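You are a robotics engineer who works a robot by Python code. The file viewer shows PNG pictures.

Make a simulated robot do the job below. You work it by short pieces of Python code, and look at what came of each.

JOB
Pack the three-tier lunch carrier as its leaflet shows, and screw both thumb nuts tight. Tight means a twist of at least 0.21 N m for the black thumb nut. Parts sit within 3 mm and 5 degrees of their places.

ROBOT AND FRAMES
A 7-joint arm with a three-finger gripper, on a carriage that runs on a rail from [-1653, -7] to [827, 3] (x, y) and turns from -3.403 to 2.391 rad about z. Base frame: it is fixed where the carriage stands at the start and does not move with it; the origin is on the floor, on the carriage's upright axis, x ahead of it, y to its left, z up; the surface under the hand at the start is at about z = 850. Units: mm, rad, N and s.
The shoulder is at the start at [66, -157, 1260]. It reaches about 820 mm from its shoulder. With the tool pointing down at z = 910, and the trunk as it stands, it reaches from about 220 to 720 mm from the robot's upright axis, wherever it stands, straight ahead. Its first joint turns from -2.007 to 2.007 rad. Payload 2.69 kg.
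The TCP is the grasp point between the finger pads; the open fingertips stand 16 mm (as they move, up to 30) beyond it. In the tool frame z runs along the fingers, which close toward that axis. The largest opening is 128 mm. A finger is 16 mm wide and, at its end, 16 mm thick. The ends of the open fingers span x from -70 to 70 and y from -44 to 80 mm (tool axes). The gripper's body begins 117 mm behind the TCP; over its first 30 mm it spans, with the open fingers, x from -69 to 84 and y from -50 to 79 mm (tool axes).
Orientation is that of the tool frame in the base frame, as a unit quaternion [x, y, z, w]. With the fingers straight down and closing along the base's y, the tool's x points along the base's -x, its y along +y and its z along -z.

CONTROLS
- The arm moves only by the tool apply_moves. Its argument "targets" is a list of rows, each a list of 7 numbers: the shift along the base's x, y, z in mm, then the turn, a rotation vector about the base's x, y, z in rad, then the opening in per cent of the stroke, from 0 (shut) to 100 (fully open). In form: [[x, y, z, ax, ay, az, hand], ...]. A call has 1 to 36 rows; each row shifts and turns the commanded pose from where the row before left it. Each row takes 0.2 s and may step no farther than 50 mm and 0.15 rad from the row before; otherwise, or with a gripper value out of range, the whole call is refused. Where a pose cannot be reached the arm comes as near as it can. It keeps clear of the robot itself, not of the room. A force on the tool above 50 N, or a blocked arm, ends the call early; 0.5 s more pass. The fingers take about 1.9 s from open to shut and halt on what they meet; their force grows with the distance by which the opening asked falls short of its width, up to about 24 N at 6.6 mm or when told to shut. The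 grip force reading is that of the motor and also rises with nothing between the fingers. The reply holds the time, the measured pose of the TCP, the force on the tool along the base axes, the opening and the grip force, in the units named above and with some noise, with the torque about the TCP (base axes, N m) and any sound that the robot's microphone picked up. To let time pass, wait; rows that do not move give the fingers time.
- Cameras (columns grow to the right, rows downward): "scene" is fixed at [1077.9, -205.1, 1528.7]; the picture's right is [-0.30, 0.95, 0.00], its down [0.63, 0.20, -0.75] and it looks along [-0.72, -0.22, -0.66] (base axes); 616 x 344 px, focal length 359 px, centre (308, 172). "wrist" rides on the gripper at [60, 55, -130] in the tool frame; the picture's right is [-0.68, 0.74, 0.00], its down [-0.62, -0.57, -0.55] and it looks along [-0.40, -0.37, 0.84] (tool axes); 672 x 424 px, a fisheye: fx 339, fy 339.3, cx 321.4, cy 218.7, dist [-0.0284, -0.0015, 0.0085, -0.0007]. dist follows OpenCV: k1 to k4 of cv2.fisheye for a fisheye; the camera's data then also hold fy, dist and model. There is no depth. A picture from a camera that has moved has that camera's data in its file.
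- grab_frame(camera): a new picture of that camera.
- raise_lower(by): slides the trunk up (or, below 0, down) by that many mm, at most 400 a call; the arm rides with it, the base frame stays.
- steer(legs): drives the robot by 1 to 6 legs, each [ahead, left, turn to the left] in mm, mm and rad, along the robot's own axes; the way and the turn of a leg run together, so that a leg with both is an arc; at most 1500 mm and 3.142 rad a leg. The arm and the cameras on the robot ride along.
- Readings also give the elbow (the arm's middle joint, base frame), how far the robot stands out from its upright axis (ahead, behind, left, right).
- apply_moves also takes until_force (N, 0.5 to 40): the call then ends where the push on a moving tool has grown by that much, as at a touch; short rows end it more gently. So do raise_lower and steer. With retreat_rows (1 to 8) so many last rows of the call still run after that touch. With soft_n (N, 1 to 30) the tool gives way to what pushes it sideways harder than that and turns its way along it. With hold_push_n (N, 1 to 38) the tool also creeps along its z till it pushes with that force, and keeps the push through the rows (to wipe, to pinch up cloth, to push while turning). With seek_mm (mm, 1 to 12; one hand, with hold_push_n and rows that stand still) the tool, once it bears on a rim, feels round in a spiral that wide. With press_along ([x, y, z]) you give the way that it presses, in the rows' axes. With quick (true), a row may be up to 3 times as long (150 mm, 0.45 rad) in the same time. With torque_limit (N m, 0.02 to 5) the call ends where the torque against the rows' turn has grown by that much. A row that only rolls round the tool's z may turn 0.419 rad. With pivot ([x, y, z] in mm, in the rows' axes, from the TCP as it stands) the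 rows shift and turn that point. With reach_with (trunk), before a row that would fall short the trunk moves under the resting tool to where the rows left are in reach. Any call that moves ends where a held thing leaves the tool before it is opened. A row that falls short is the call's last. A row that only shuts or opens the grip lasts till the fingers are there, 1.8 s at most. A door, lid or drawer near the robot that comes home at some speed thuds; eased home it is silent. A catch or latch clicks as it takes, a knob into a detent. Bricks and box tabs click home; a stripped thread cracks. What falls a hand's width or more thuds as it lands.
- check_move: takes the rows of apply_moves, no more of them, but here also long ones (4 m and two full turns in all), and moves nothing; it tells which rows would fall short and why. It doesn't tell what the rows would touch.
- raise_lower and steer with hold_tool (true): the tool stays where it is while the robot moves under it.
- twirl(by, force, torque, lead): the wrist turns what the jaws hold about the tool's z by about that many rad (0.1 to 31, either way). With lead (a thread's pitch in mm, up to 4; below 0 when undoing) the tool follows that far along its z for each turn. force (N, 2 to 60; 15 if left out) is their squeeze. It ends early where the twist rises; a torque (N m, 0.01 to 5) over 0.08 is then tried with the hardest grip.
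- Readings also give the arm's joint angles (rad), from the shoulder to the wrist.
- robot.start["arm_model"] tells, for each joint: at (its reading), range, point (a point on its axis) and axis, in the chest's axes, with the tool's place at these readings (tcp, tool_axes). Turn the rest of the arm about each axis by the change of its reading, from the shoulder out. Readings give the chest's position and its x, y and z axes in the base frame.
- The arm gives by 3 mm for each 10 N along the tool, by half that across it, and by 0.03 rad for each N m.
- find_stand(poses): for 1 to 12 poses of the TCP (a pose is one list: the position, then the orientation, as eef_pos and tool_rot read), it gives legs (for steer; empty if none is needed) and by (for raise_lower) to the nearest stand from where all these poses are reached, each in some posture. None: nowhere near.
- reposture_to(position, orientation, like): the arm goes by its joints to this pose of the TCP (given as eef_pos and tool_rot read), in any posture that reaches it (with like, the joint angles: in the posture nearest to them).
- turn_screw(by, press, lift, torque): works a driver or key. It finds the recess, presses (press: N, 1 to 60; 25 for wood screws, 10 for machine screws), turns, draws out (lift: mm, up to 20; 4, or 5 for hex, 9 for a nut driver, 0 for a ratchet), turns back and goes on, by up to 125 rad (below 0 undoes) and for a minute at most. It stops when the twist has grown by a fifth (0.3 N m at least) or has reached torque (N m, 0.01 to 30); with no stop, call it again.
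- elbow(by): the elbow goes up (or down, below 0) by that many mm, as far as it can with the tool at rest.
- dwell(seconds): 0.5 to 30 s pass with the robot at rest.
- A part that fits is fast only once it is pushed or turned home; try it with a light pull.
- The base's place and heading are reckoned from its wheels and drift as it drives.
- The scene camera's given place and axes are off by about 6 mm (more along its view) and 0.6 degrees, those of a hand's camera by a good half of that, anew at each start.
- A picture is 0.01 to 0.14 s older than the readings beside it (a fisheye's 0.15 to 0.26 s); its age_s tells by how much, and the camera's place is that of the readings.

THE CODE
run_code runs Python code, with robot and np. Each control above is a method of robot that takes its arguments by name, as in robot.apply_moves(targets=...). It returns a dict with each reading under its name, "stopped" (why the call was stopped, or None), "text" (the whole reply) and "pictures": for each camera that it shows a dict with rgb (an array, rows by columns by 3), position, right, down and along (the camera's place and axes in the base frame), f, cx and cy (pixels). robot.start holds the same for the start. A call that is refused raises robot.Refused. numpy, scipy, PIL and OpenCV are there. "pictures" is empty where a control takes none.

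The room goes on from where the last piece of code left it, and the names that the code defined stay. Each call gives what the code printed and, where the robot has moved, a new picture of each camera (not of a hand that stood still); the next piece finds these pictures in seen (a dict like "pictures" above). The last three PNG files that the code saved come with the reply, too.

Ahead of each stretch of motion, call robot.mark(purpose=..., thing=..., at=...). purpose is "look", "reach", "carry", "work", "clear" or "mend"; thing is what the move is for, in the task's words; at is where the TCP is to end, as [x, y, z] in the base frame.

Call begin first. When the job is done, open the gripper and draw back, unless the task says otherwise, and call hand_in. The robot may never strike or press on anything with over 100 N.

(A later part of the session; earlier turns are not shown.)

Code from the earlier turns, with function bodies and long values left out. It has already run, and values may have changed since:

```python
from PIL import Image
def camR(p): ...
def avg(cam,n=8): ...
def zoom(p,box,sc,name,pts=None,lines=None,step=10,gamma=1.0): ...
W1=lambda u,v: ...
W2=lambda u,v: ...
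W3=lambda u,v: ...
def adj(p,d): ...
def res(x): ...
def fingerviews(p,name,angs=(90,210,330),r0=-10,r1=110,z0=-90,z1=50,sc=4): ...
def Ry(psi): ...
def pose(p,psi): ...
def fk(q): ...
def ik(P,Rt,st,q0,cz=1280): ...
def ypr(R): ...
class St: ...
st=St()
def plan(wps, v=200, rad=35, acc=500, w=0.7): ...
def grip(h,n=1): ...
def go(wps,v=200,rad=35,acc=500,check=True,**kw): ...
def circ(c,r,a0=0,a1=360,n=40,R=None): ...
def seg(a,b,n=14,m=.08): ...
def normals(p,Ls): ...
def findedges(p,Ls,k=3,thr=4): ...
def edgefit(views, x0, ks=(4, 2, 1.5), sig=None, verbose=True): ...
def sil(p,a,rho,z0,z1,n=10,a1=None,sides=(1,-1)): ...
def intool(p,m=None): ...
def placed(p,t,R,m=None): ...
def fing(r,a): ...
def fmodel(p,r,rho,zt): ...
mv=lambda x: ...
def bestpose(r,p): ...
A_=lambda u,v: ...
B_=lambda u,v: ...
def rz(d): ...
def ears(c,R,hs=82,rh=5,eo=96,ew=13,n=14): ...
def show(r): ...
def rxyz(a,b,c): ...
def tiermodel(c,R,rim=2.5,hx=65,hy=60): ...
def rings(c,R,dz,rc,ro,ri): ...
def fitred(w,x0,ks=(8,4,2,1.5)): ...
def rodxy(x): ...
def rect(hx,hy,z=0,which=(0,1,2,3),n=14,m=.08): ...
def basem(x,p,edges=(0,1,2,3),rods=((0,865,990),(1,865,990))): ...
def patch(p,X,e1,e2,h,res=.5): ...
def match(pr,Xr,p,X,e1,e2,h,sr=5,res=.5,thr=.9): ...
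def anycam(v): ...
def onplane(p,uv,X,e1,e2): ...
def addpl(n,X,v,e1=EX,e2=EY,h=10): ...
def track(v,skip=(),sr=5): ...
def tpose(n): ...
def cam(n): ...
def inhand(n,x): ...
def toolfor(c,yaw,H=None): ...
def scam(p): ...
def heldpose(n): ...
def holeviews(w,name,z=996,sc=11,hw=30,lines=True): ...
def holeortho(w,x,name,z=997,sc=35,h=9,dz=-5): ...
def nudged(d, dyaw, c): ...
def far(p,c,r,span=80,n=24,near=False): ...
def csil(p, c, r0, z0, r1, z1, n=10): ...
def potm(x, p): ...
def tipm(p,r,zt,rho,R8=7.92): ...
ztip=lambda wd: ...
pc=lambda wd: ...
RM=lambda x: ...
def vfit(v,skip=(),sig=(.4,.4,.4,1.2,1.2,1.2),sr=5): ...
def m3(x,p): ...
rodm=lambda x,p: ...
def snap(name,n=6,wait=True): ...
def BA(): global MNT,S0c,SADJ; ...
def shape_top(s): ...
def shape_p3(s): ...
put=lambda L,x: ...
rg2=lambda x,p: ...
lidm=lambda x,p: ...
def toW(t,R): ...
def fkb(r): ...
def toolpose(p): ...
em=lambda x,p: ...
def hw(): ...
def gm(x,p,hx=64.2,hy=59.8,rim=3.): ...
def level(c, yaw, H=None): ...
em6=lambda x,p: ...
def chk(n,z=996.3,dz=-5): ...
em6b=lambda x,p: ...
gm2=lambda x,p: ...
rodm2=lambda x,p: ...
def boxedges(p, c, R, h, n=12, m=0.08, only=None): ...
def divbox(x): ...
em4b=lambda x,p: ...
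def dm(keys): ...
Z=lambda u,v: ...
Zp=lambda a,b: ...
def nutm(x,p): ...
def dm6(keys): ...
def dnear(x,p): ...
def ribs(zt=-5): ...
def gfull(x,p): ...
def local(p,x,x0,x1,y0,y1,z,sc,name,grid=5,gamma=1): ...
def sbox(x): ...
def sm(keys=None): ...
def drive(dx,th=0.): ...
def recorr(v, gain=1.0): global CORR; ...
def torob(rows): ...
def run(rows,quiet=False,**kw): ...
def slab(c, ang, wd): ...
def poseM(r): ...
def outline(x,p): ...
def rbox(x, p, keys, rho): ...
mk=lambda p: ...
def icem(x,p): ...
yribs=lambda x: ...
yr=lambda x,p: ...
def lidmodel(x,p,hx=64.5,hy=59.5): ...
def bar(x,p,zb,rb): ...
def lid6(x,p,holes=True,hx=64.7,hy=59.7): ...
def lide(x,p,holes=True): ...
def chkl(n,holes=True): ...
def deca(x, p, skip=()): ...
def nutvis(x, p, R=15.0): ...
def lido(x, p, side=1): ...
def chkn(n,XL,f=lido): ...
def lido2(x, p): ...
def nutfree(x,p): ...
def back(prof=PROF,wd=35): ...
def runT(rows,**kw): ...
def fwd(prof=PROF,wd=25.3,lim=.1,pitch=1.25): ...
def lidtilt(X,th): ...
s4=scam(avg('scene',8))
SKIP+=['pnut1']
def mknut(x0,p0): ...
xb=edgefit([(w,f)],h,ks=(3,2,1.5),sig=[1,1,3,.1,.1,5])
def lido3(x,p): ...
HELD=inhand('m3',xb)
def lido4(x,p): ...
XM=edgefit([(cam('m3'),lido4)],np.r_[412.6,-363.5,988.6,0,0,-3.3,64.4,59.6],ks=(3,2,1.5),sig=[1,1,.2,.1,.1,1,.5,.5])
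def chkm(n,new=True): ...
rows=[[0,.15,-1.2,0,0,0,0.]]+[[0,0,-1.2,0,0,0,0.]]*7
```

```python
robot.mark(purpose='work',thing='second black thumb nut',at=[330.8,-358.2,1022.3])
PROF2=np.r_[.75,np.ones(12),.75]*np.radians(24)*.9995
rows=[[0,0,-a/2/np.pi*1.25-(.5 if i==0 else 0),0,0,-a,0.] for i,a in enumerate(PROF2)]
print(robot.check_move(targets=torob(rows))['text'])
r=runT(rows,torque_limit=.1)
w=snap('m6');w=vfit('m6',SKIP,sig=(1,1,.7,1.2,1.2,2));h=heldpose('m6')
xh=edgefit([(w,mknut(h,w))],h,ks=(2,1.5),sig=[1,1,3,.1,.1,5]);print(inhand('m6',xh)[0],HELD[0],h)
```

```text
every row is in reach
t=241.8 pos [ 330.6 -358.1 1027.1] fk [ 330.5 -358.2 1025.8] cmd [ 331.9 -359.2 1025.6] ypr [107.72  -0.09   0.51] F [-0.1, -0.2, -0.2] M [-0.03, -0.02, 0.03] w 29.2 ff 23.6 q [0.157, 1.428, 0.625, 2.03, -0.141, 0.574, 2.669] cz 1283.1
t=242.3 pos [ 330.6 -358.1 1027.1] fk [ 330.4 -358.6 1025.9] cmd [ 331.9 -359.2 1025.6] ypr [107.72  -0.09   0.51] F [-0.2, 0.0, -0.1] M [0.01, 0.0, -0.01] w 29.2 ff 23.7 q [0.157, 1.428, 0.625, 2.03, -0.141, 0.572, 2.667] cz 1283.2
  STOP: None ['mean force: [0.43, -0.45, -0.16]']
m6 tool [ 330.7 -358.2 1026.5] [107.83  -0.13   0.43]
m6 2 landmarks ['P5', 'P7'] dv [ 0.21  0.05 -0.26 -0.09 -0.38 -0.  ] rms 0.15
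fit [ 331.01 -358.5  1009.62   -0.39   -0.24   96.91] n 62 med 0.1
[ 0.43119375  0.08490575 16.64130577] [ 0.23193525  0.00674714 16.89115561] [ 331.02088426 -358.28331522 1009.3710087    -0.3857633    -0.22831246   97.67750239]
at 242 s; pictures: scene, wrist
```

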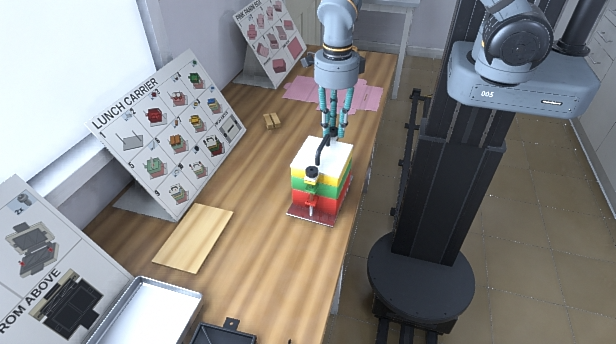

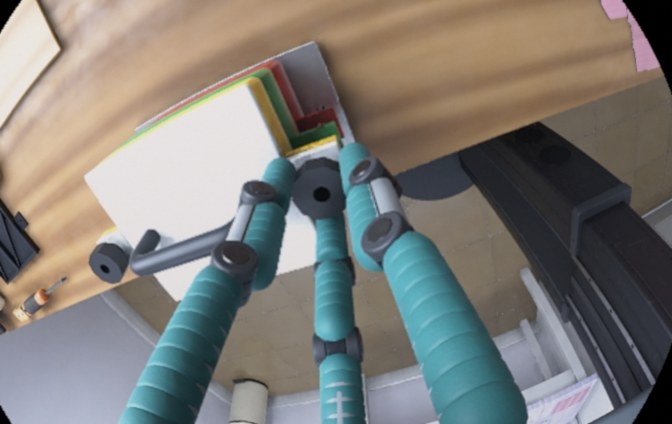

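```python
for k in range(3):
    grip(pc(34.5))
    r=back(PROF2,34.5)
    if r['stopped']: break
    r=fwd(PROF2)
    if r['stopped']: break
w=snap('m7');w=vfit('m7',SKIP,sig=(1,1,.7,1.2,1.2,2));h=heldpose('m7')
xh=edgefit([(w,mknut(h,w))],h,ks=(2,1.5),sig=[1,1,3,.1,.1,5]);print(inhand('m7',xh)[0],HELD[0],h)
def lido5(x,p):
    a,b=x[6],x[7]
    L=[seg((-a,-b,-5),(a,-b,-5),24),seg((-a,-b,-5),(-a,-20,-5)),seg((a,-b,0),(a,-16,0)),seg((a,35,0),(a,b,0)),seg((-a,b,0),(-40,b,0))]
    return [l@rxyz(*x[3:6]).T+x[:3] for l in L]
Xa=edgefit([(cam('m6'),lido5)],XM,ks=(3,2,1.5),sig=[2,2,2,1,1,1,.002,.002])
Xb=edgefit([(w,lido5)],XM,ks=(3,2,1.5),sig=[2,2,2,1,1,1,.002,.002])
zoom(w,(70,30,380,320),3.5,'a.png',lines=lido5(Xb,w),gamma=.7);
```

```text
t=242.8 pos [ 330.6 -358.  1027.1] fk [ 330.3 -358.6 1025.9] cmd [ 331.9 -359.2 1025.6] ypr [107.72  -0.09   0.51] F [0.2, 0.7, -0.4] M [0.01, 0.01, 0.03] w 34.0 ff 0.1 q [0.157, 1.428, 0.625, 2.03, -0.141, 0.572, 2.667] cz 1283.2
  STOP: None ['mean force: [-0.13, -0.14, -0.23]']
t=246.1 pos [ 330.6 -358.4 1027. ] fk [ 330.8 -359.2 1025.9] cmd [ 331.9 -359.2 1025.6] ypr [71.76 -0.19  0.13] F [1.2, -0.1, -0.4] M [-0.01, 0.0, 0.02] w 34.0 ff 0.1 q [0.733, 0.707, 0.478, 2.403, -0.059, 0.302, -2.782] cz 1283.2
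t=247.0 pos [ 330.8 -358.1 1026.9] fk [ 330.4 -359.3 1025.9] cmd [ 331.9 -359.2 1025.6] ypr [71.51 -0.25  0.04] F [-0.2, -0.2, -0.2] M [0.04, -0.01, 0.0] w 29.2 ff 11.0 q [0.733, 0.709, 0.478, 2.403, -0.058, 0.302, -2.78] cz 1283.2
  STOP: None ['mean force: [0.29, 0.31, -0.18]']
t=250.2 pos [ 330.9 -357.8 1024.8] fk [ 330.1 -358.1 1024.3] cmd [ 331.9 -359.2 1024.4] ypr [107.46  -0.27   0.37] F [0.7, 0.4, 3.7] M [0.05, -0.01, 0.04] w 29.2 ff 11.7 q [0.161, 1.428, 0.627, 2.037, -0.129, 0.56, 2.665] cz 1283.2
t=250.8 pos [ 330.7 -357.7 1024.8] fk [ 329.6 -358.4 1024.2] cmd [ 331.9 -359.2 1024.4] ypr [107.3   -0.27   0.37] F [0.9, 1.2, -0.7] M [0.02, -0.01, -0.01] w 34.6 ff 0.1 q [0.162, 1.428, 0.627, 2.037, -0.129, 0.56, 2.667] cz 1283.1
  STOP: None ['mean force: [0.44, -0.42, 0.97]']
t=254.1 pos [ 331.4 -357.8 1024.6] fk [ 330.3 -358.1 1024.2] cmd [ 331.9 -359.2 1024.4] ypr [71.83 -0.07 -0.09] F [-0.3, -0.4, 0.3] M [-0.04, 0.01, 0.02] w 34.6 ff 0.1 q [0.737, 0.7, 0.482, 2.41, -0.065, 0.29, -2.768] cz 1283.2
t=255.1 pos [ 331.  -357.7 1024.6] fk [ 330.7 -358.6 1024.5] cmd [ 331.9 -359.2 1024.4] ypr [71.35 -0.41  0.01] F [-0.7, 0.4, -1.4] M [0.01, -0.01, 0.0] w 29.3 ff 10.8 q [0.742, 0.698, 0.48, 2.412, -0.04, 0.288, -2.791] cz 1283.2
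  STOP: None ['mean force: [0.59, 0.09, 0.33]']
t=258.4 pos [ 330.3 -358.2 1022.8] fk [ 330.4 -358.9 1023.3] cmd [ 331.9 -359.2 1023.3] ypr [107.4   -0.2    0.28] F [-0.5, -0.2, 4.0] M [-0.01, 0.01, 0.04] w 29.3 ff 10.9 q [0.157, 1.429, 0.632, 2.032, -0.134, 0.559, 2.676] cz 1283.2
t=259.0 pos [ 330.4 -358.  1022.7] fk [ 330.5 -358.2 1023.1] cmd [ 331.9 -359.2 1023.3] ypr [107.62  -0.18   0.44] F [-1.3, 0.6, -0.1] M [0.04, 0.02, 0.0] w 34.3 ff 0.0 q [0.157, 1.428, 0.632, 2.033, -0.136, 0.56, 2.672] cz 1283.1
  STOP: None ['mean force: [0.44, -0.31, 1.05]']
t=262.1 pos [ 330.8 -358.7 1023. ] fk [ 331.2 -358.8 1023.3] cmd [ 331.9 -359.2 1023.3] ypr [71.76 -0.14  0.39] F [0.8, 1.2, -1.3] M [-0.02, -0.01, 0.03] w 34.3 ff 0.0 q [0.733, 0.703, 0.489, 2.4, -0.065, 0.298, -2.775] cz 1283.2
t=263.0 pos [ 330.6 -358.3 1022.9] fk [ 330.3 -358.8 1023.5] cmd [ 331.9 -359.2 1023.3] ypr [71.35 -0.32 -0.05] F [-0.9, -0.1, 0.3] M [0.04, 0.01, -0.02] w 28.8 ff 10.7 q [0.73, 0.712, 0.485, 2.409, -0.056, 0.283, -2.772] cz 1283.2
  STOP: None ['mean force: [0.16, 0.12, 0.05]']
t=266.3 pos [ 328.9 -358.6 1023.5] fk [ 330.  -357.9 1021.7] cmd [ 331.9 -359.2 1022.2] ypr [107.72  -0.46   0.23] F [0.3, -0.6, 2.8] M [0.03, -0.03, 0.05] w 28.8 ff 11.3 q [0.161, 1.428, 0.634, 2.039, -0.127, 0.55, 2.669] cz 1283.2
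t=266.8 pos [ 328.9 -358.6 1023.5] fk [ 330.  -357.9 1021.7] cmd [ 331.9 -359.2 1022.2] ypr [107.4   -0.39   0.14] F [1.5, 0.2, 3.2] M [0.02, 0.03, 0.0] w 28.8 ff 10.9 q [0.161, 1.428, 0.634, 2.039, -0.127, 0.55, 2.672] cz 1283.2
  STOP: None ['mean force: [0.77, -0.31, 3.4]']
m7 tool [ 329.8 -358.3 1022.3] [107.35  -0.36   0.23]
m7 2 landmarks ['P5', 'P7'] dv [ 0.55 -0.11 -0.37 -0.09 -0.54  0.1 ] rms 0.07
fit [ 330.37 -358.7  1005.93   -0.59   -0.     97.46] n 60 med 0.14
[ 0.30322364  0.16129905 16.0427853 ] [ 0.23193525  0.00674714 16.89115561] [ 330.50247787 -358.58520815 1005.08212733   -0.60137813    0.00628619   97.20935178]
fit [ 413.1  -364.87  987.19   -0.02    0.47   -3.57   64.49   59.78] n 85 med 0.11
fit [ 412.46 -365.06  987.     -0.13    0.57   -3.54   64.49   59.78] n 81 med 0.1
at 267 s; pictures: scene, wrist, a.png
```

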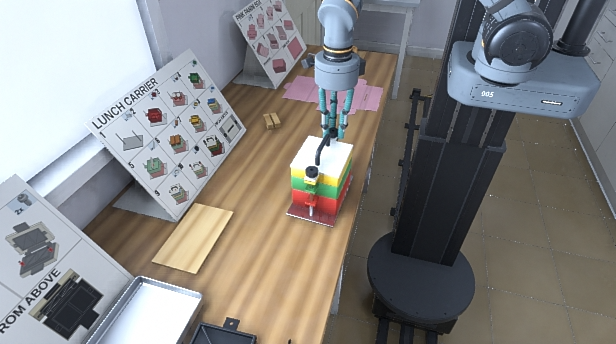

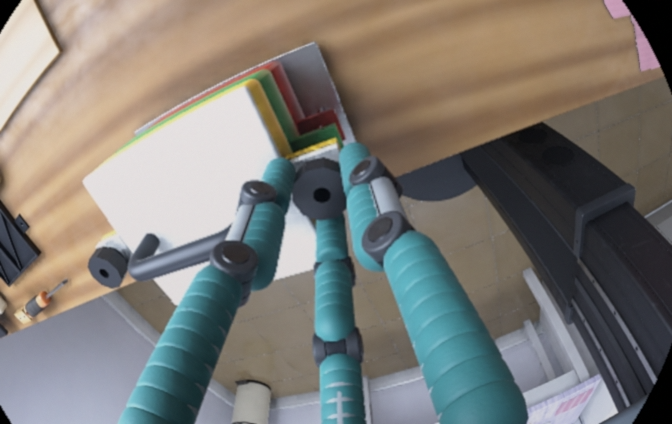

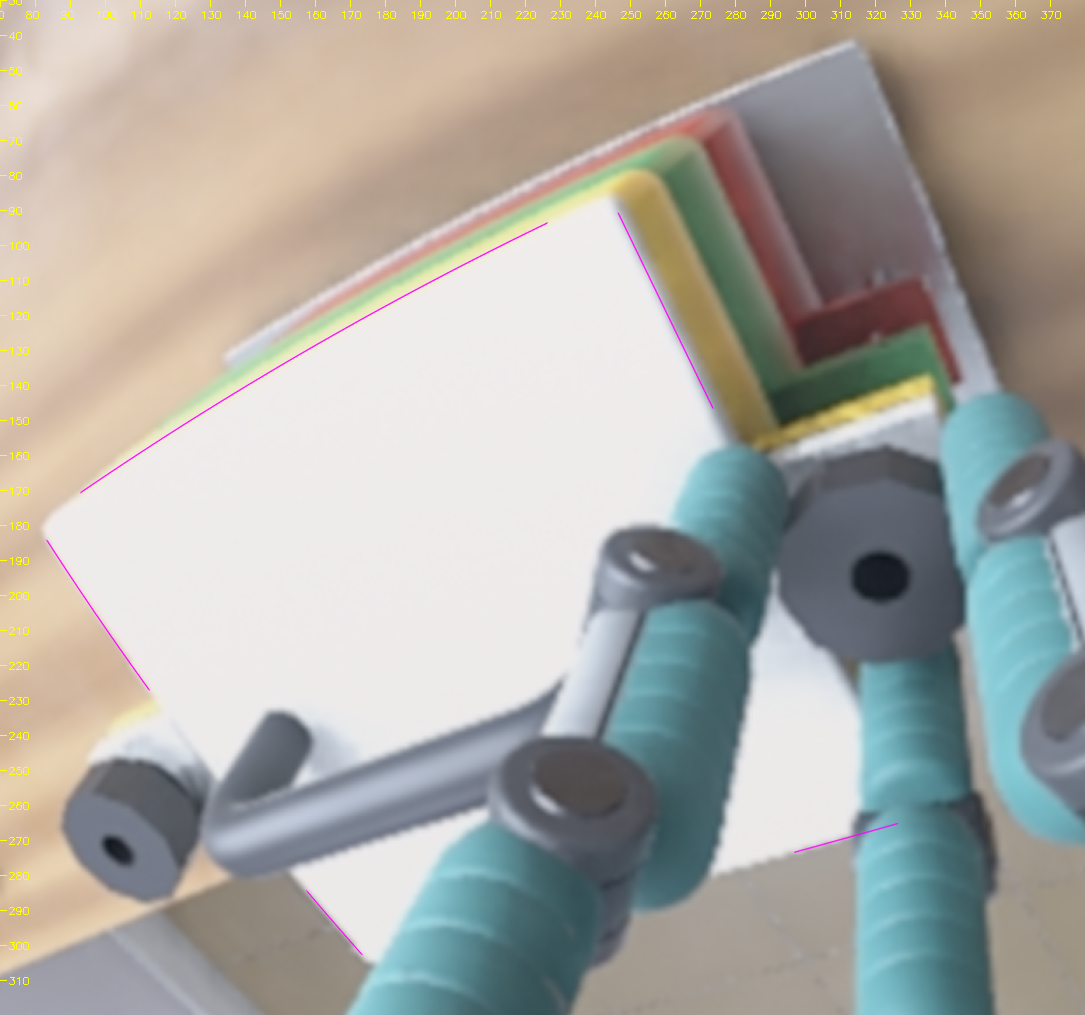

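```python
grip(pc(34.5))
r=back(PROF2,34.5)
PROF3=np.r_[.5,np.ones(19),.75]*np.radians(16)
r=fwd(PROF3,pitch=1.0)
print(r['text'])
def meanM(n=1):
    r=robot.dwell(seconds=.5);st.r=r;print(r['moment'],r['mean force'],ypr(poseM(r)[1]),r['finger_force'])
w=snap('m8')
```

```text
t=267.3 pos [ 330.5 -358.1 1021.9] fk [ 329.9 -358.6 1021.2] cmd [ 331.9 -359.2 1022.2] ypr [107.72  -0.46   0.23] F [-0.2, 0.1, 0.7] M [0.0, 0.02, 0.01] w 34.4 ff 0.1 q [0.161, 1.428, 0.635, 2.039, -0.126, 0.546, 2.665] cz 1283.1
  STOP: None ['mean force: [0.34, -0.13, 1.48]']
t=270.6 pos [ 330.5 -359.  1022.2] fk [ 330.3 -358.4 1021.5] cmd [ 331.9 -359.2 1022.2] ypr [71.6  -0.23 -0.12] F [0.6, 0.5, -0.5] M [0.01, 0.01, 0.01] w 34.4 ff 0.1 q [0.737, 0.702, 0.492, 2.412, -0.052, 0.274, -2.772] cz 1283.2
t=271.3 pos [ 330.4 -358.9 1022.1] fk [ 330.3 -358.3 1021.5] cmd [ 331.9 -359.2 1022.2] ypr [71.67 -0.25  0.04] F [-0.6, 0.3, 0.1] M [-0.01, 0.01, -0.05] w 29.2 ff 11.1 q [0.737, 0.702, 0.492, 2.412, -0.052, 0.274, -2.773] cz 1283.2
  STOP: None ['mean force: [-0.38, 0.32, 0.11]']
t=274.1 pos [ 330.9 -359.  1020.4] fk [ 331.1 -358.7 1021.2] cmd [ 331.9 -359.2 1021.3] ypr [-81.91   0.32  -0.02] F [0.1, -0.5, 0.8] M [-0.04, -0.01, -0.05] w 29.2 ff 11.1 q [0.387, 1.159, 0.567, 2.21, -0.119, 0.421, -0.211] cz 1283.1
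  STOP: stopped in row 11: the torque grew by the amount asked; the commanded pose is now the measured one ['stopped in row 11: the torque grew by the amount asked; the commanded pose is now the measured one']
time_s: 274.1
eef_pos: [330.4, -358.8, 1020.4]
tool_rot: [0.655, 0.756, -0.002, -0.002]
contact_force: [0.1, -0.5, 0.8]
moment: [-0.04, -0.01, -0.05]
gripper_width: 29.2
finger_force: 11.1
joint angles: [0.387, 1.159, 0.567, 2.21, -0.119, 0.421, -0.211]
elbow: [332.1, -243.1, 1505.5]
joints allow a turn about the tool's z of: [3.316, -2.967]
trunk travel left (down, up): [-901.0, 89.0]
robot x, y, heading: [118.5, -0.7, 0.005]
stands out: [920.0, 1980.0, 233.0, 425.0]
chest position: [117.6, -0.1, 1283.1]
chest axes: [[1.0, 0.0035, 0.0], [-0.0035, 1.0, 0.0], [0.0, 0.0, 1.0]]
stopped in row 11: the torque grew by the amount asked; the commanded pose is now the measured one
t=274.6 pos [ 330.9 -359.  1020.4] fk [ 330.4 -358.9 1021.2] cmd [ 331.9 -359.2 1021.3] ypr [-81.75   0.24  -0.1 ] F [-1.1, 0.1, -0.2] M [-0.04, -0.01, -0.06] w 29.2 ff 10.6 q [0.389, 1.159, 0.567, 2.21, -0.119, 0.421, -0.213] cz 1283.1
  STOP: None ['mean force: [0.11, 0.07, 0.48]']
m8 tool [ 330.7 -359.3 1020.7] [-81.79   0.26  -0.09]
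at 275 s; pictures: scene, wrist
```

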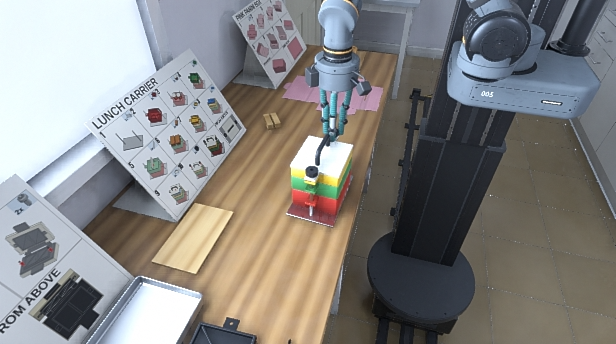

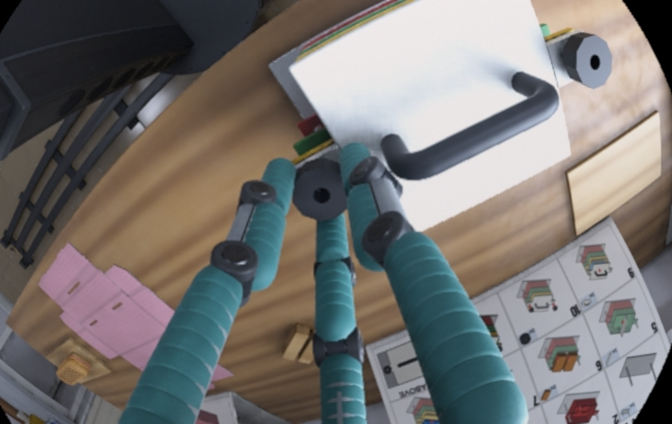

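```python
r=grip(0);m0=r['moment'][2]
lim=.3-np.clip(np.mean([m0,-.05]),-.06,.03)
r=runT([[0,0,0,0,0,-.03,0.]]*24,torque_limit=float(lim));print(lim,r['text'].split('\n')[-2:])
w=snap('m9')
A=zoom(cam('m8'),(280,150,365,235),7,None,gamma=.6);B=zoom(w,(280,150,365,235),7,None,gamma=.6);Image.fromarray(np.hstack([A,B])).save('a.png')
```

```text
t=275.2 pos [ 330.9 -359.  1020.4] fk [ 330.4 -358.9 1021.2] cmd [ 331.9 -359.2 1021.3] ypr [-81.75   0.32  -0.02] F [-0.6, 0.2, 0.6] M [0.02, 0.04, 0.01] w 29.2 ff 22.7 q [0.389, 1.159, 0.567, 2.21, -0.119, 0.421, -0.213] cz 1283.1
  STOP: None ['mean force: [-0.2, 0.0, 0.11]']
t=282.1 pos [ 330.8 -359.  1020.4] fk [ 330.2 -359.5 1021.1] cmd [ 331.9 -359.2 1021.3] ypr [-104.9     0.23    0.11] F [-0.8, 0.1, -0.5] M [0.08, -0.07, -0.14] w 29.2 ff 23.1 q [0.351, 1.206, 0.579, 2.18, -0.122, 0.443, 0.173] cz 1283.1
  STOP: stopped in row 15: the torque grew by the amount asked; the commanded pose is now the measured one ['stopped in row 15: the torque grew by the amount asked; the commanded pose is now the measured one']
0.32 ['chest axes: [[1.0, 0.0035, 0.0], [-0.0035, 1.0, 0.0], [0.0, 0.0, 1.0]]', 'stopped in row 15: the torque grew by the amount asked; the commanded pose is now the measured one']
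t=282.7 pos [ 330.8 -358.9 1020.4] fk [ 330.2 -359.5 1021.1] cmd [ 331.9 -359.2 1021.3] ypr [-104.8     0.16    0.02] F [0.6, -0.5, 0.4] M [0.04, -0.02, -0.13] w 29.2 ff 23.5 q [0.351, 1.206, 0.579, 2.18, -0.122, 0.443, 0.171] cz 1283.1
  STOP: None ['mean force: [0.06, -0.11, -0.12]']
m9 tool [ 330.4 -359.2 1020.9] [-104.8     0.2     0.03]
at 283 s; pictures: scene, wrist, a.png
```

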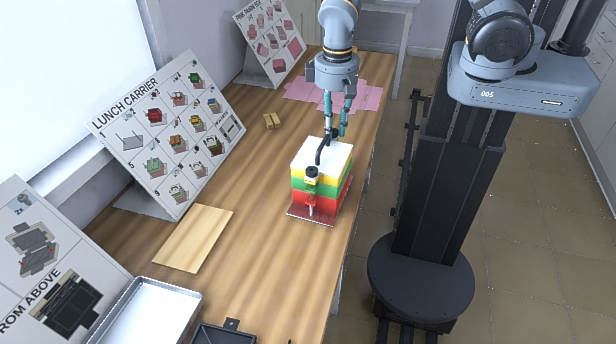

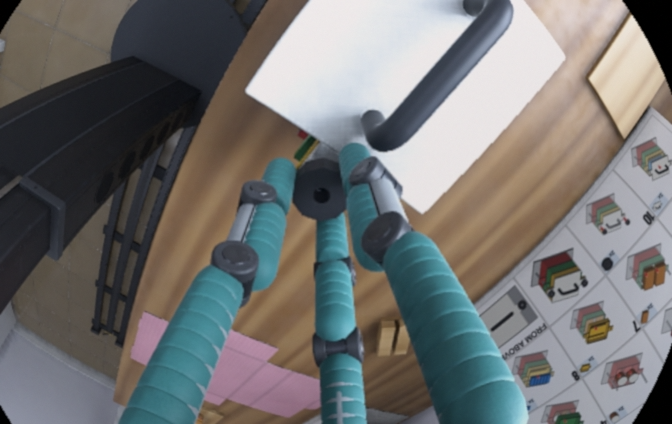

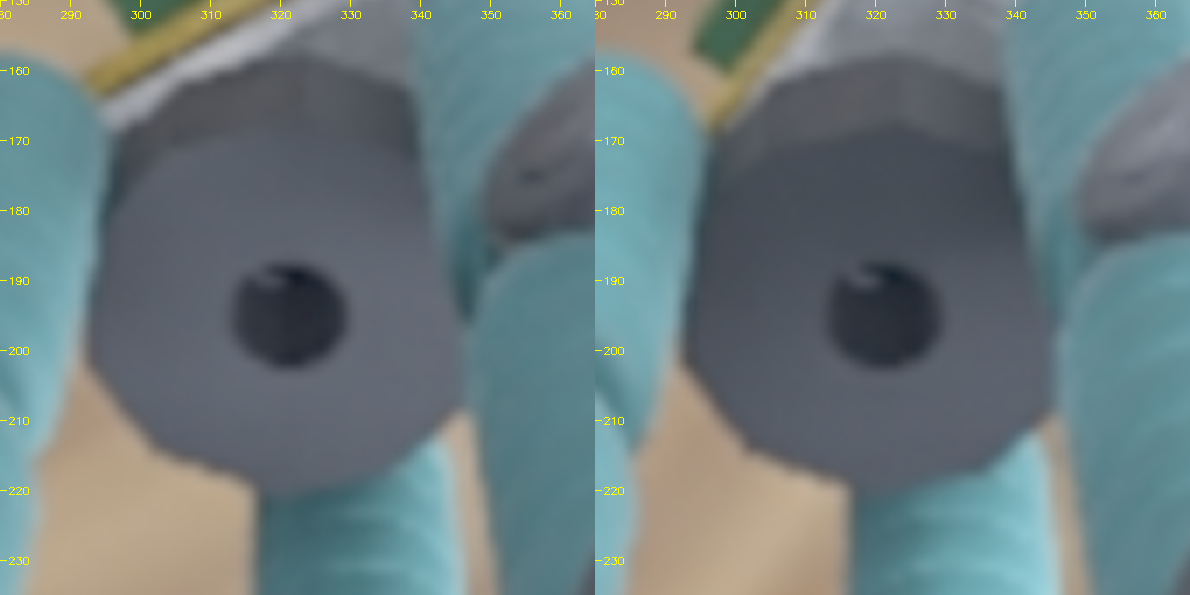

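```python
r=runT([[0,0,0,0,0,-.03,0.]]*2+[[0,0,0,0,0,0,0.]],torque_limit=.62)
print(r['text'])
```

```text
t=283.7 pos [ 330.8 -359.  1020.4] fk [ 330.2 -358.7 1020.7] cmd [ 331.9 -359.2 1021.3] ypr [-107.35    0.16    0.02] F [0.0, -0.8, -0.4] M [0.06, -0.04, 0.29] w 29.2 ff 22.3 q [0.346, 1.211, 0.581, 2.178, -0.124, 0.445, 0.216] cz 1283.1
time_s: 283.7
eef_pos: [330.3, -358.8, 1020.4]
tool_rot: [0.805, 0.593, -0.001, -0.001]
contact_force: [0.0, -0.8, -0.4]
moment: [0.06, -0.04, 0.29]
gripper_width: 29.2
finger_force: 22.3
joint angles: [0.346, 1.211, 0.581, 2.178, -0.124, 0.445, 0.216]
elbow: [330.2, -239.6, 1503.4]
joints allow a turn about the tool's z of: [2.793, -3.491]
trunk travel left (down, up): [-901.0, 89.0]
robot x, y, heading: [118.5, -0.7, 0.005]
stands out: [920.0, 1980.0, 233.0, 433.0]
chest position: [117.5, -0.0, 1283.1]
chest axes: [[1.0, 0.0035, 0.0], [-0.0035, 1.0, 0.0], [0.0, 0.0, 1.0]]
at 284 s; pictures: scene, wrist
```

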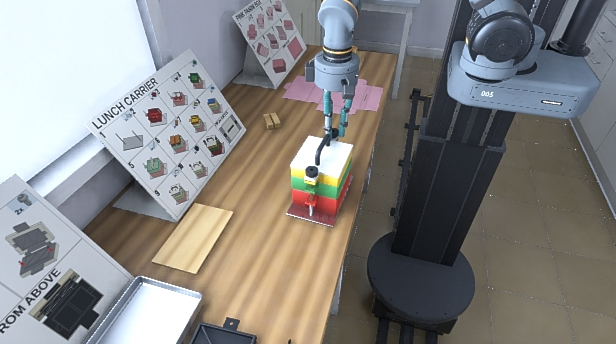

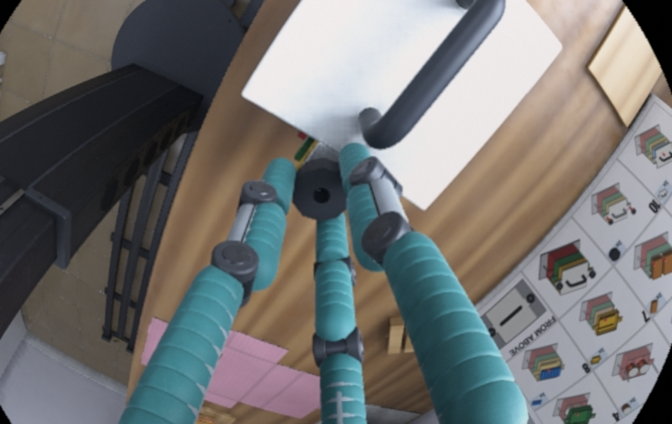

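```python
g=robot.grab_frame(camera='scene');print(g.keys(),g.get('moment'))
w=snap('m10');w=vfit('m10',SKIP,sig=(1,1,.7,1.2,1.2,2))
s5=scam(avg('scene',8))
A=zoom(s4,(280,120,360,230),7,None);B=zoom(s5,(280,120,360,230),7,None);Image.fromarray(np.hstack([A,B,np.clip(128+2*(B.astype(int)-A),0,255).astype(np.uint8)])).save('b.png')
w8=vfit('m8',SKIP,sig=(1,1,.7,1.2,1.2,2))
def lido6(x,p):
    a,b=x[6],x[7]
    L=[seg((-40,-b,0),(a,-b,0),24),seg((a,-b,0),(a,-25,0)),seg((-a,20,0),(-a,b,0)),seg((-a,b,0),(0,b,0))]
    return [l@rxyz(*x[3:6]).T+x[:3] for l in L]
for n in('m8','m10'): X=edgefit([(cam(n),lido6)],XM,ks=(3,2,1.5),sig=[2,2,2,1,1,1,.002,.002])
best=[]
for y0 in (0,12,24):
    xa=edgefit([(w8,nutfree)],[494.2,-367.6,1004.8,0,0,y0,12.1],ks=(3,2,1.5),sig=[3,3,.5,.05,.05,20,.05])
zoom(w8,(550,20,625,100),10,'a.png',lines=nutfree(xa,w8),gamma=.7);
```

```text
dict_keys(['stopped', 'text', 'taken', 'pictures']) None
t=284.2 pos [ 330.8 -359.  1020.4] fk [ 330.2 -359.7 1021. ] cmd [ 331.9 -359.2 1021.3] ypr [-107.51    0.23    0.12] F [-1.1, 0.5, -0.4] M [-0.17, -0.04, 0.24] w 29.2 ff 23.1 q [0.346, 1.211, 0.581, 2.176, -0.124, 0.445, 0.218] cz 1283.1
  STOP: None ['mean force: [-0.1, 0.14, 0.71]']
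m10 tool [ 330.5 -359.4 1020.3] [-107.48    0.23    0.05]
m10 15 landmarks ['L0', 'L1', 'L2', 'L3', 'L4', 'L15', 'L16', 'L18', 'L19', 'P0', 'P1', 'P3', 'P7', 'Dbd1', 'Dbd2'] dv [-0.94  0.46  0.72 -0.14 -0.19  1.7 ] rms 0.23
m8 18 landmarks ['L3', 'L4', 'L5', 'L6', 'L7', 'L8', 'L9', 'L10', 'L12', 'L15', 'P2', 'P4', 'P5', 'P6', 'P7', 'B-+', 'Dbd1', 'Dbd2'] dv [ 0.06  0.2   0.66 -0.64  0.62 -0.46] rms 0.56
fit [ 411.63 -363.85  987.96   -0.19   -0.18   -3.21   64.49   59.78] n 74 med 0.09
fit [ 411.04 -364.02  988.05    0.21    0.14   -3.26   64.49   59.78] n 71 med 0.1
fit [ 494.54 -368.1  1006.71    0.     -0.     -5.87   12.1 ] n 88 med 0.09
fit [ 493.65 -367.48 1007.83    0.     -0.     -1.84   12.09] n 89 med 0.13
fit [ 495.04 -368.35 1006.16   -0.01   -0.01   29.08   12.12] n 89 med 0.1
at 284 s; pictures: scene, wrist, b.png, a.png
```

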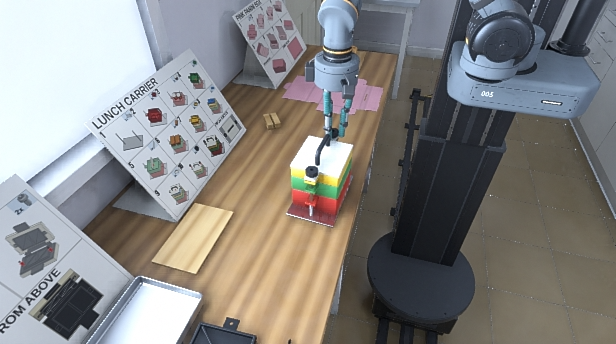

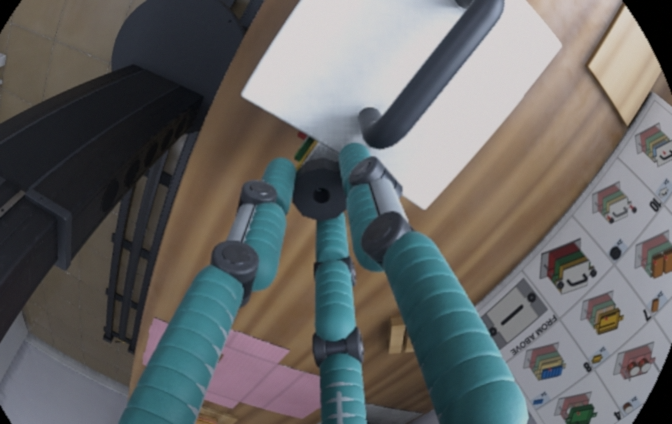

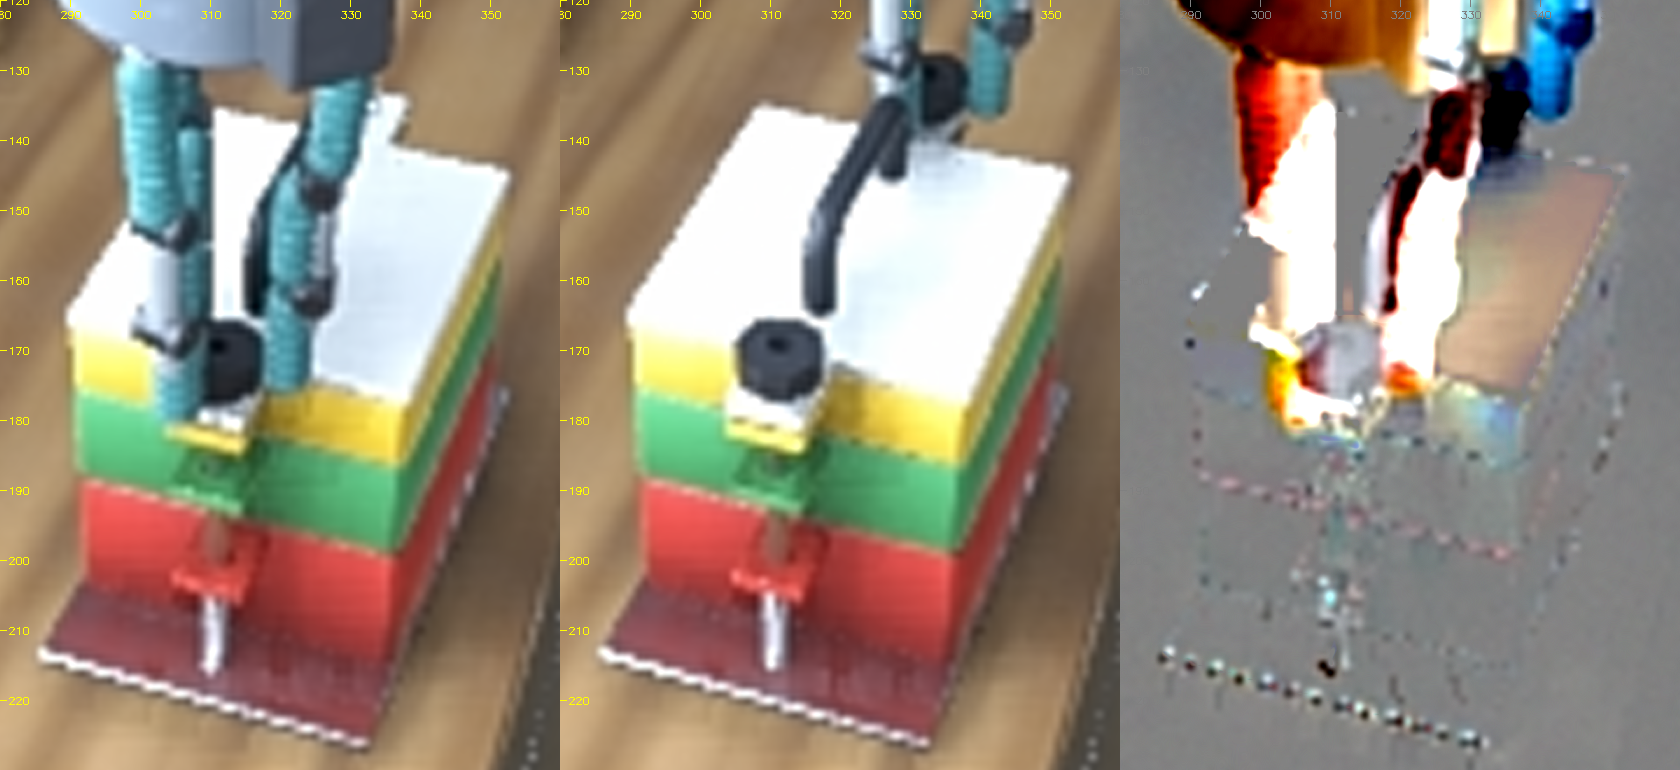

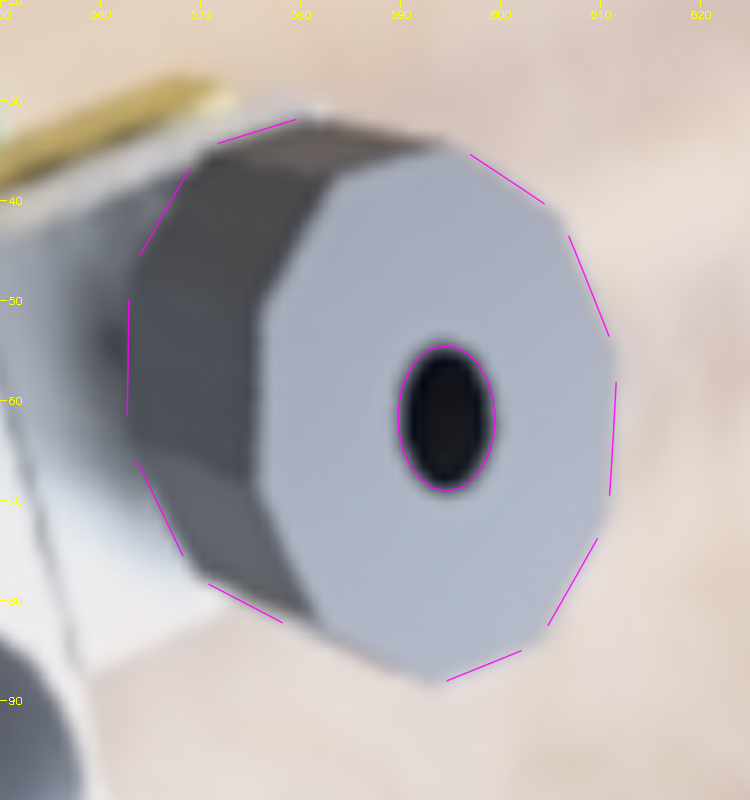

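```python
r=runT([[0,0,0,0,0,-.035,0.]]*4,torque_limit=.22)
w=snap('m11');w=vfit('m11',SKIP,sig=(1,1,.7,1.2,1.2,2))
X=edgefit([(w,lido6)],XM,ks=(3,2,1.5),sig=[2,2,2,1,1,1,.002,.002])
for n in('m8','m9','m10','m11'):
    h=heldpose(n);h[2]+=1;xh=edgefit([(cam(n),mknut(h,cam(n)))],h,ks=(2,1.5),sig=[1,1,3,.1,.1,5]);print(n,'slip',round(xh[5]-h[5],2))
```

```text
t=285.2 pos [ 330.7 -358.9 1020.4] fk [ 330.5 -359.1 1021.1] cmd [ 331.9 -359.2 1021.3] ypr [-110.05    0.13    0.19] F [-0.6, 0.1, -0.2] M [-0.1, -0.01, -0.21] w 29.2 ff 22.9 q [0.342, 1.216, 0.581, 2.175, -0.122, 0.447, 0.26] cz 1283.1
  STOP: stopped in row 3: the torque grew by the amount asked; the commanded pose is now the measured one ['stopped in row 3: the torque grew by the amount asked; the commanded pose is now the measured one']
t=285.7 pos [ 330.7 -358.9 1020.4] fk [ 330.2 -359.1 1021.1] cmd [ 331.9 -359.2 1021.3] ypr [-109.73    0.23    0.12] F [0.7, 0.5, 0.9] M [-0.07, 0.06, -0.18] w 29.2 ff 22.6 q [0.342, 1.216, 0.581, 2.175, -0.124, 0.447, 0.257] cz 1283.1
  STOP: None ['mean force: [0.05, 0.01, 0.29]']
m11 tool [ 330.5 -359.1 1020.7] [-109.76    0.24    0.09]
m11 14 landmarks ['L0', 'L1', 'L2', 'L3', 'L4', 'L15', 'L16', 'L18', 'L19', 'P0', 'P1', 'P3', 'Dbd1', 'Dbd2'] dv [-1.12  0.28  0.63 -0.5  -0.66 -0.7 ] rms 0.13
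fit [ 410.74 -363.87  988.21    0.11   -0.22   -3.21   64.49   59.78] n 68 med 0.11
fit [ 330.81 -358.58 1006.05   -0.47    0.02  -92.59] n 64 med 0.11
m8 slip -0.63
fit [ 330.57 -358.83 1005.4    -0.36    0.11 -116.46] n 64 med 0.11
m9 slip -1.51
fit [ 329.82 -358.47 1005.74   -0.39    0.1  -118.5 ] n 64 med 0.11
m10 slip -0.96
fit [ 329.62 -358.46 1005.86   -0.38    0.11 -121.3 ] n 64 med 0.11
m11 slip -1.35
at 286 s; pictures: scene, wrist
```

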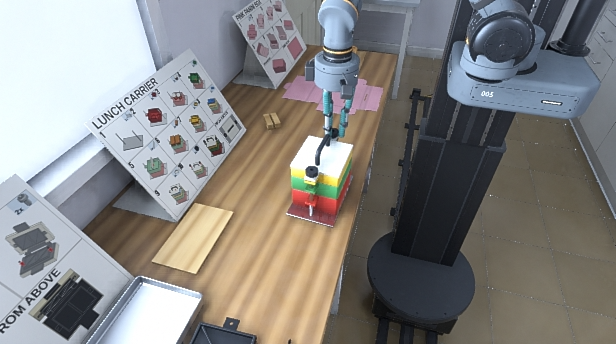

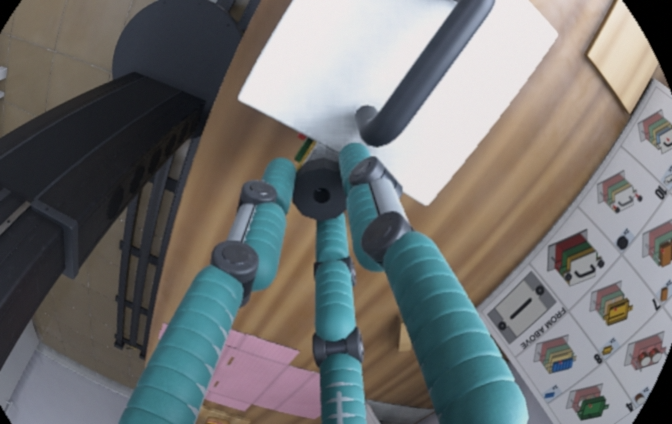

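```python
r=runT([[0,0,0,0,0,-.03,0.]]*4+[[0,0,0,0,0,0,0.]],torque_limit=.85)
w=snap('m12');w=vfit('m12',SKIP,sig=(1,1,.7,1.2,1.2,2))
X=edgefit([(w,lido6)],XM,ks=(3,2,1.5),sig=[2,2,2,1,1,1,.002,.002])
n='m12';h=heldpose(n);h[2]+=1;xh=edgefit([(cam(n),mknut(h,cam(n)))],h,ks=(2,1.5),sig=[1,1,3,.1,.1,5]);print(n,'slip',round(xh[5]-h[5],2))
```

```text
t=287.1 pos [ 330.9 -359.  1020.4] fk [ 330.4 -358.8 1020.7] cmd [ 331.9 -359.2 1021.3] ypr [-115.99    0.32    0.07] F [0.3, 0.2, -0.1] M [-0.05, 0.0, 0.45] w 28.7 ff 23.0 q [0.332, 1.227, 0.585, 2.168, -0.126, 0.452, 0.363] cz 1283.1
t=287.6 pos [ 330.9 -359.  1020.4] fk [ 329.8 -358.8 1020.7] cmd [ 331.9 -359.2 1021.3] ypr [-116.35    0.29   -0.18] F [0.7, 0.1, 0.5] M [0.0, -0.09, 0.38] w 28.7 ff 23.1 q [0.332, 1.229, 0.585, 2.168, -0.126, 0.452, 0.367] cz 1283.1
  STOP: None ['mean force: [-0.28, 0.08, 0.22]']
m12 tool [ 330.1 -359.4 1020.6] [-116.28    0.27   -0.04]
m12 16 landmarks ['L0', 'L1', 'L2', 'L3', 'L4', 'L15', 'L16', 'L18', 'L19', 'L20', 'P2', 'P4', 'P5', 'P6', 'Dbd1', 'Dbd2'] dv [-0.08  0.67  0.35  0.79  0.06  3.78] rms 0.25
fit [ 411.41 -364.09  988.      0.7    -0.11   -3.37   64.49   59.78] n 60 med 0.09
fit [ 330.27 -358.14 1005.84   -0.4     0.   -123.87] n 65 med 0.14
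m12 slip 2.33
at 288 s; pictures: scene, wrist
```

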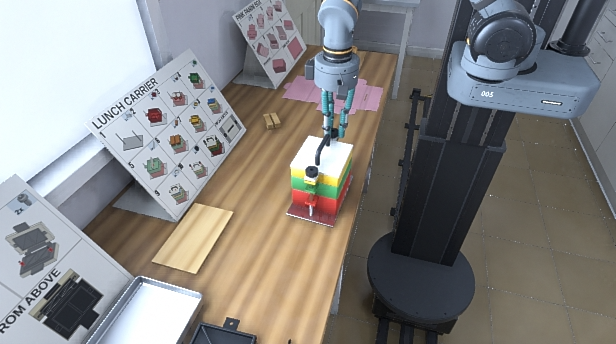

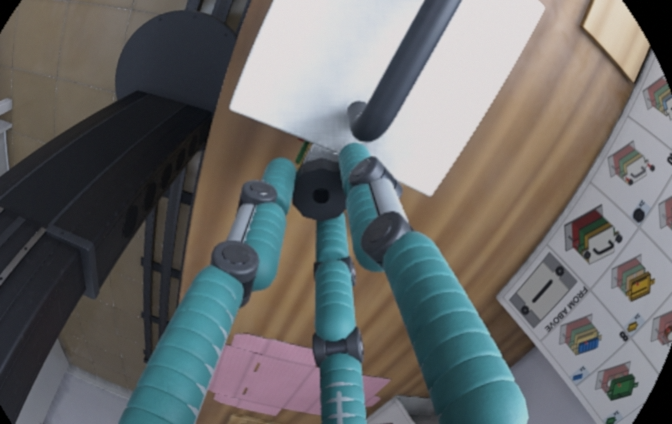

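```python
robot.mark(purpose='clear',thing='second black thumb nut',at=[331,-359,1065])
grip(pc(35))
print(st.p,ypr(st.R))
# after the torque stops the commanded pose is the measured one
st.p=np.array([331.4,-359.3,1020.8])
robot.mark(purpose='reach',thing='first black thumb nut',at=[494.5,-368,1022])
wps=[((331.4,-359.3,1090),None,pc(39)),((495.3,-368.9,1090),-90.3,pc(40)),((495.3,-368.9,1022.6),-90.3,pc(40))]
print(np.round(st.p+np.cumsum(np.array(plan(wps,v=150,rad=28))[:,:3],0)))
r=go(wps,v=150,rad=28)
w=snap('n9');w=vfit('n9',SKIP,sig=(1,1,.7,1.2,1.2,2))
xa=edgefit([(w,nutfree)],[494.2,-367.8,1005.8,0,0,29.7,12.1],ks=(3,2,1.5),sig=[3,3,3,.05,.05,10,.05]);print(tpose('n9')[0],ypr(tpose('n9')[1]),inhand('n9',xa)[0])
zoom(w,(260,120,390,250),7,'a.png',lines=nutfree(xa,w),gamma=.6);
```

```text
t=288.2 pos [ 330.8 -358.8 1020.3] fk [ 330.5 -358.6 1020.7] cmd [ 331.9 -359.2 1021.3] ypr [-116.76    0.26   -0.02] F [-0.7, 0.6, 0.3] M [0.0, 0.03, 0.03] w 34.7 ff 0.1 q [0.33, 1.229, 0.585, 2.168, -0.126, 0.452, 0.374] cz 1283.1
  STOP: None ['mean force: [-0.04, 0.14, 0.17]']
[ 331.85    -359.2     1021.29425] [-116.93    0.     -0.  ]
[[ 331. -359. 1030.]
 [ 331. -359. 1059.]
 [ 341. -360. 1085.]
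 [ 369. -362. 1090.]
 [ 398. -363. 1090.]
 [ 427. -365. 1090.]
 [ 456. -367. 1090.]
 [ 484. -368. 1086.]
 [ 495. -369. 1061.]
 [ 495. -369. 1032.]
 [ 495. -369. 1023.]]
t=290.9 pos [ 495.4 -368.  1022.2] fk [ 494.8 -369.2 1022.4] cmd [ 495.3 -368.9 1022.6] ypr [-89.78   0.24   0.08] F [-0.2, -0.4, 0.0] M [0.05, -0.01, -0.03] w 39.1 ff 0.1 q [0.251, 0.859, 0.707, 1.857, -0.18, 0.674, 0.291] cz 1283.1
t=291.4 pos [ 494.9 -367.9 1022.5] fk [ 494.9 -368.7 1022.6] cmd [ 495.3 -368.9 1022.6] ypr [-89.86   0.16  -0.  ] F [0.3, -0.8, 0.7] M [0.02, 0.0, 0.01] w 39.1 ff 0.0 q [0.25, 0.86, 0.705, 1.861, -0.178, 0.67, 0.291] cz 1283.1
  STOP: None ['mean force: [0.08, 0.45, -0.32]']
n9 tool [ 494.7 -368.3 1022.4] [-89.83   0.16   0.03]
n9 12 landmarks ['L0', 'L1', 'L2', 'L5', 'L7', 'L16', 'P2', 'P5', 'P6', 'P7', 'Dbd1', 'Dbd2'] dv [-0.35  0.29  0.45  0.26  1.06  1.42] rms 0.28
fit [ 493.78 -368.23 1006.15    0.01    0.01   28.9    12.09] n 89 med 0.11
[ 494.36918885 -368.04862387 1022.84730207] [-89.75   0.22   0.04] [-0.19081608 -0.52152093 16.6992888 ]
at 291 s; pictures: scene, wrist, a.png
```

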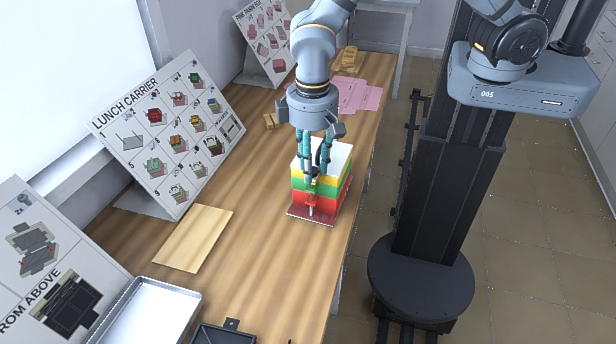

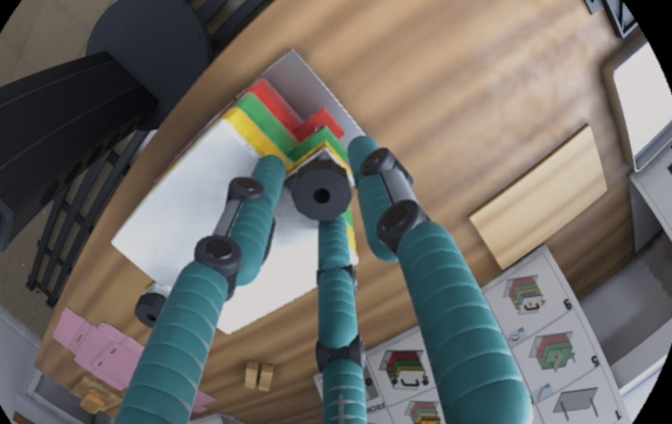

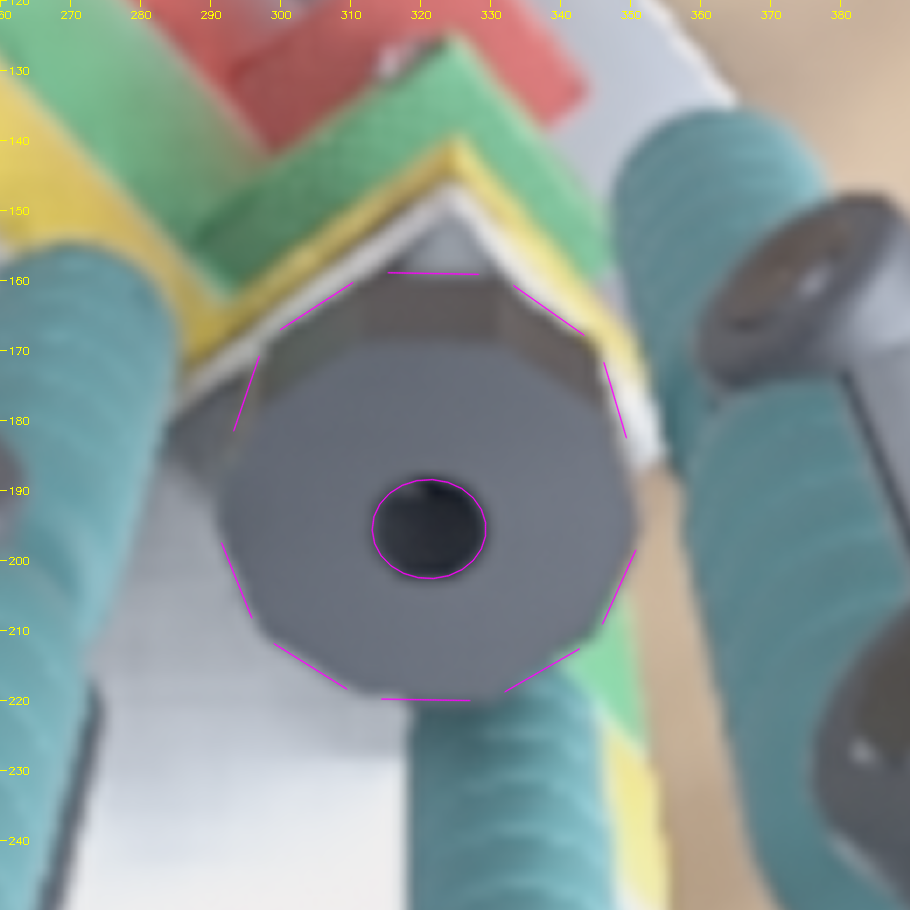

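```python
robot.mark(purpose='work',thing='first black thumb nut',at=[494,-368.2,1022])
r=run([[-.6,-.2,-.2,0,0,0,pc(33)],[0,0,0,0,0,0,0.]])
r=runT([[0,0,-.06/2/np.pi*1.25,0,0,-.06,0.]]*36,torque_limit=.27)
w=snap('n10');w=vfit('n10',SKIP,sig=(1,1,.7,1.2,1.2,2))
HELD=inhand('n9',xa);HELD=(np.array([0.1,0.1,16.5]),HELD[1])
n='n10';h=heldpose(n);xh=edgefit([(cam(n),mknut(h,cam(n)))],h,ks=(2,1.5),sig=[1,1,3,.1,.1,5]);print(n,'slip',round(xh[5]-h[5],2))
```

```text
t=292.4 pos [ 494.2 -368.1 1022.9] fk [ 494.2 -369.1 1022.5] cmd [ 494.7 -369.1 1022.4] ypr [-89.86   0.16  -0.  ] F [0.5, 0.7, -0.5] M [-0.01, -0.01, -0.05] w 29.1 ff 23.7 q [0.251, 0.862, 0.705, 1.862, -0.176, 0.668, 0.29] cz 1283.1
t=300.8 pos [ 494.6 -368.3 1022.6] fk [ 494.5 -368.8 1021.8] cmd [ 494.7 -369.1 1022.2] ypr [159.39  -0.13   0.09] F [0.4, -0.3, 0.5] M [0.01, -0.01, -0.17] w 29.1 ff 24.4 q [0.058, 1.103, 0.766, 1.723, -0.188, 0.759, 2.138] cz 1283.1
  STOP: stopped in row 33: the torque grew by the amount asked; the commanded pose is now the measured one ['stopped in row 33: the torque grew by the amount asked; the commanded pose is now the measured one']
t=301.4 pos [ 494.7 -368.3 1022.6] fk [ 494.3 -368.4 1021.7] cmd [ 494.7 -369.1 1022.2] ypr [159.73  -0.38   0.16] F [0.0, 0.8, 0.5] M [-0.08, -0.06, -0.08] w 29.1 ff 23.6 q [0.058, 1.103, 0.766, 1.724, -0.188, 0.759, 2.135] cz 1283.1
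  STOP: None ['mean force: [0.0, -0.01, 0.13]']
n10 tool [ 494.7 -368.5 1021.9] [159.64  -0.27   0.18]
n10 5 landmarks ['P0', 'P1', 'P5', 'P6', 'P7'] dv [-0.4   0.31  0.07  0.02  0.22 -0.88] rms 0.38
fit [ 494.18 -368.2  1005.65    0.12   -0.02  -82.03] n 62 med 0.14
n10 slip -0.27
at 301 s; pictures: scene, wrist
```

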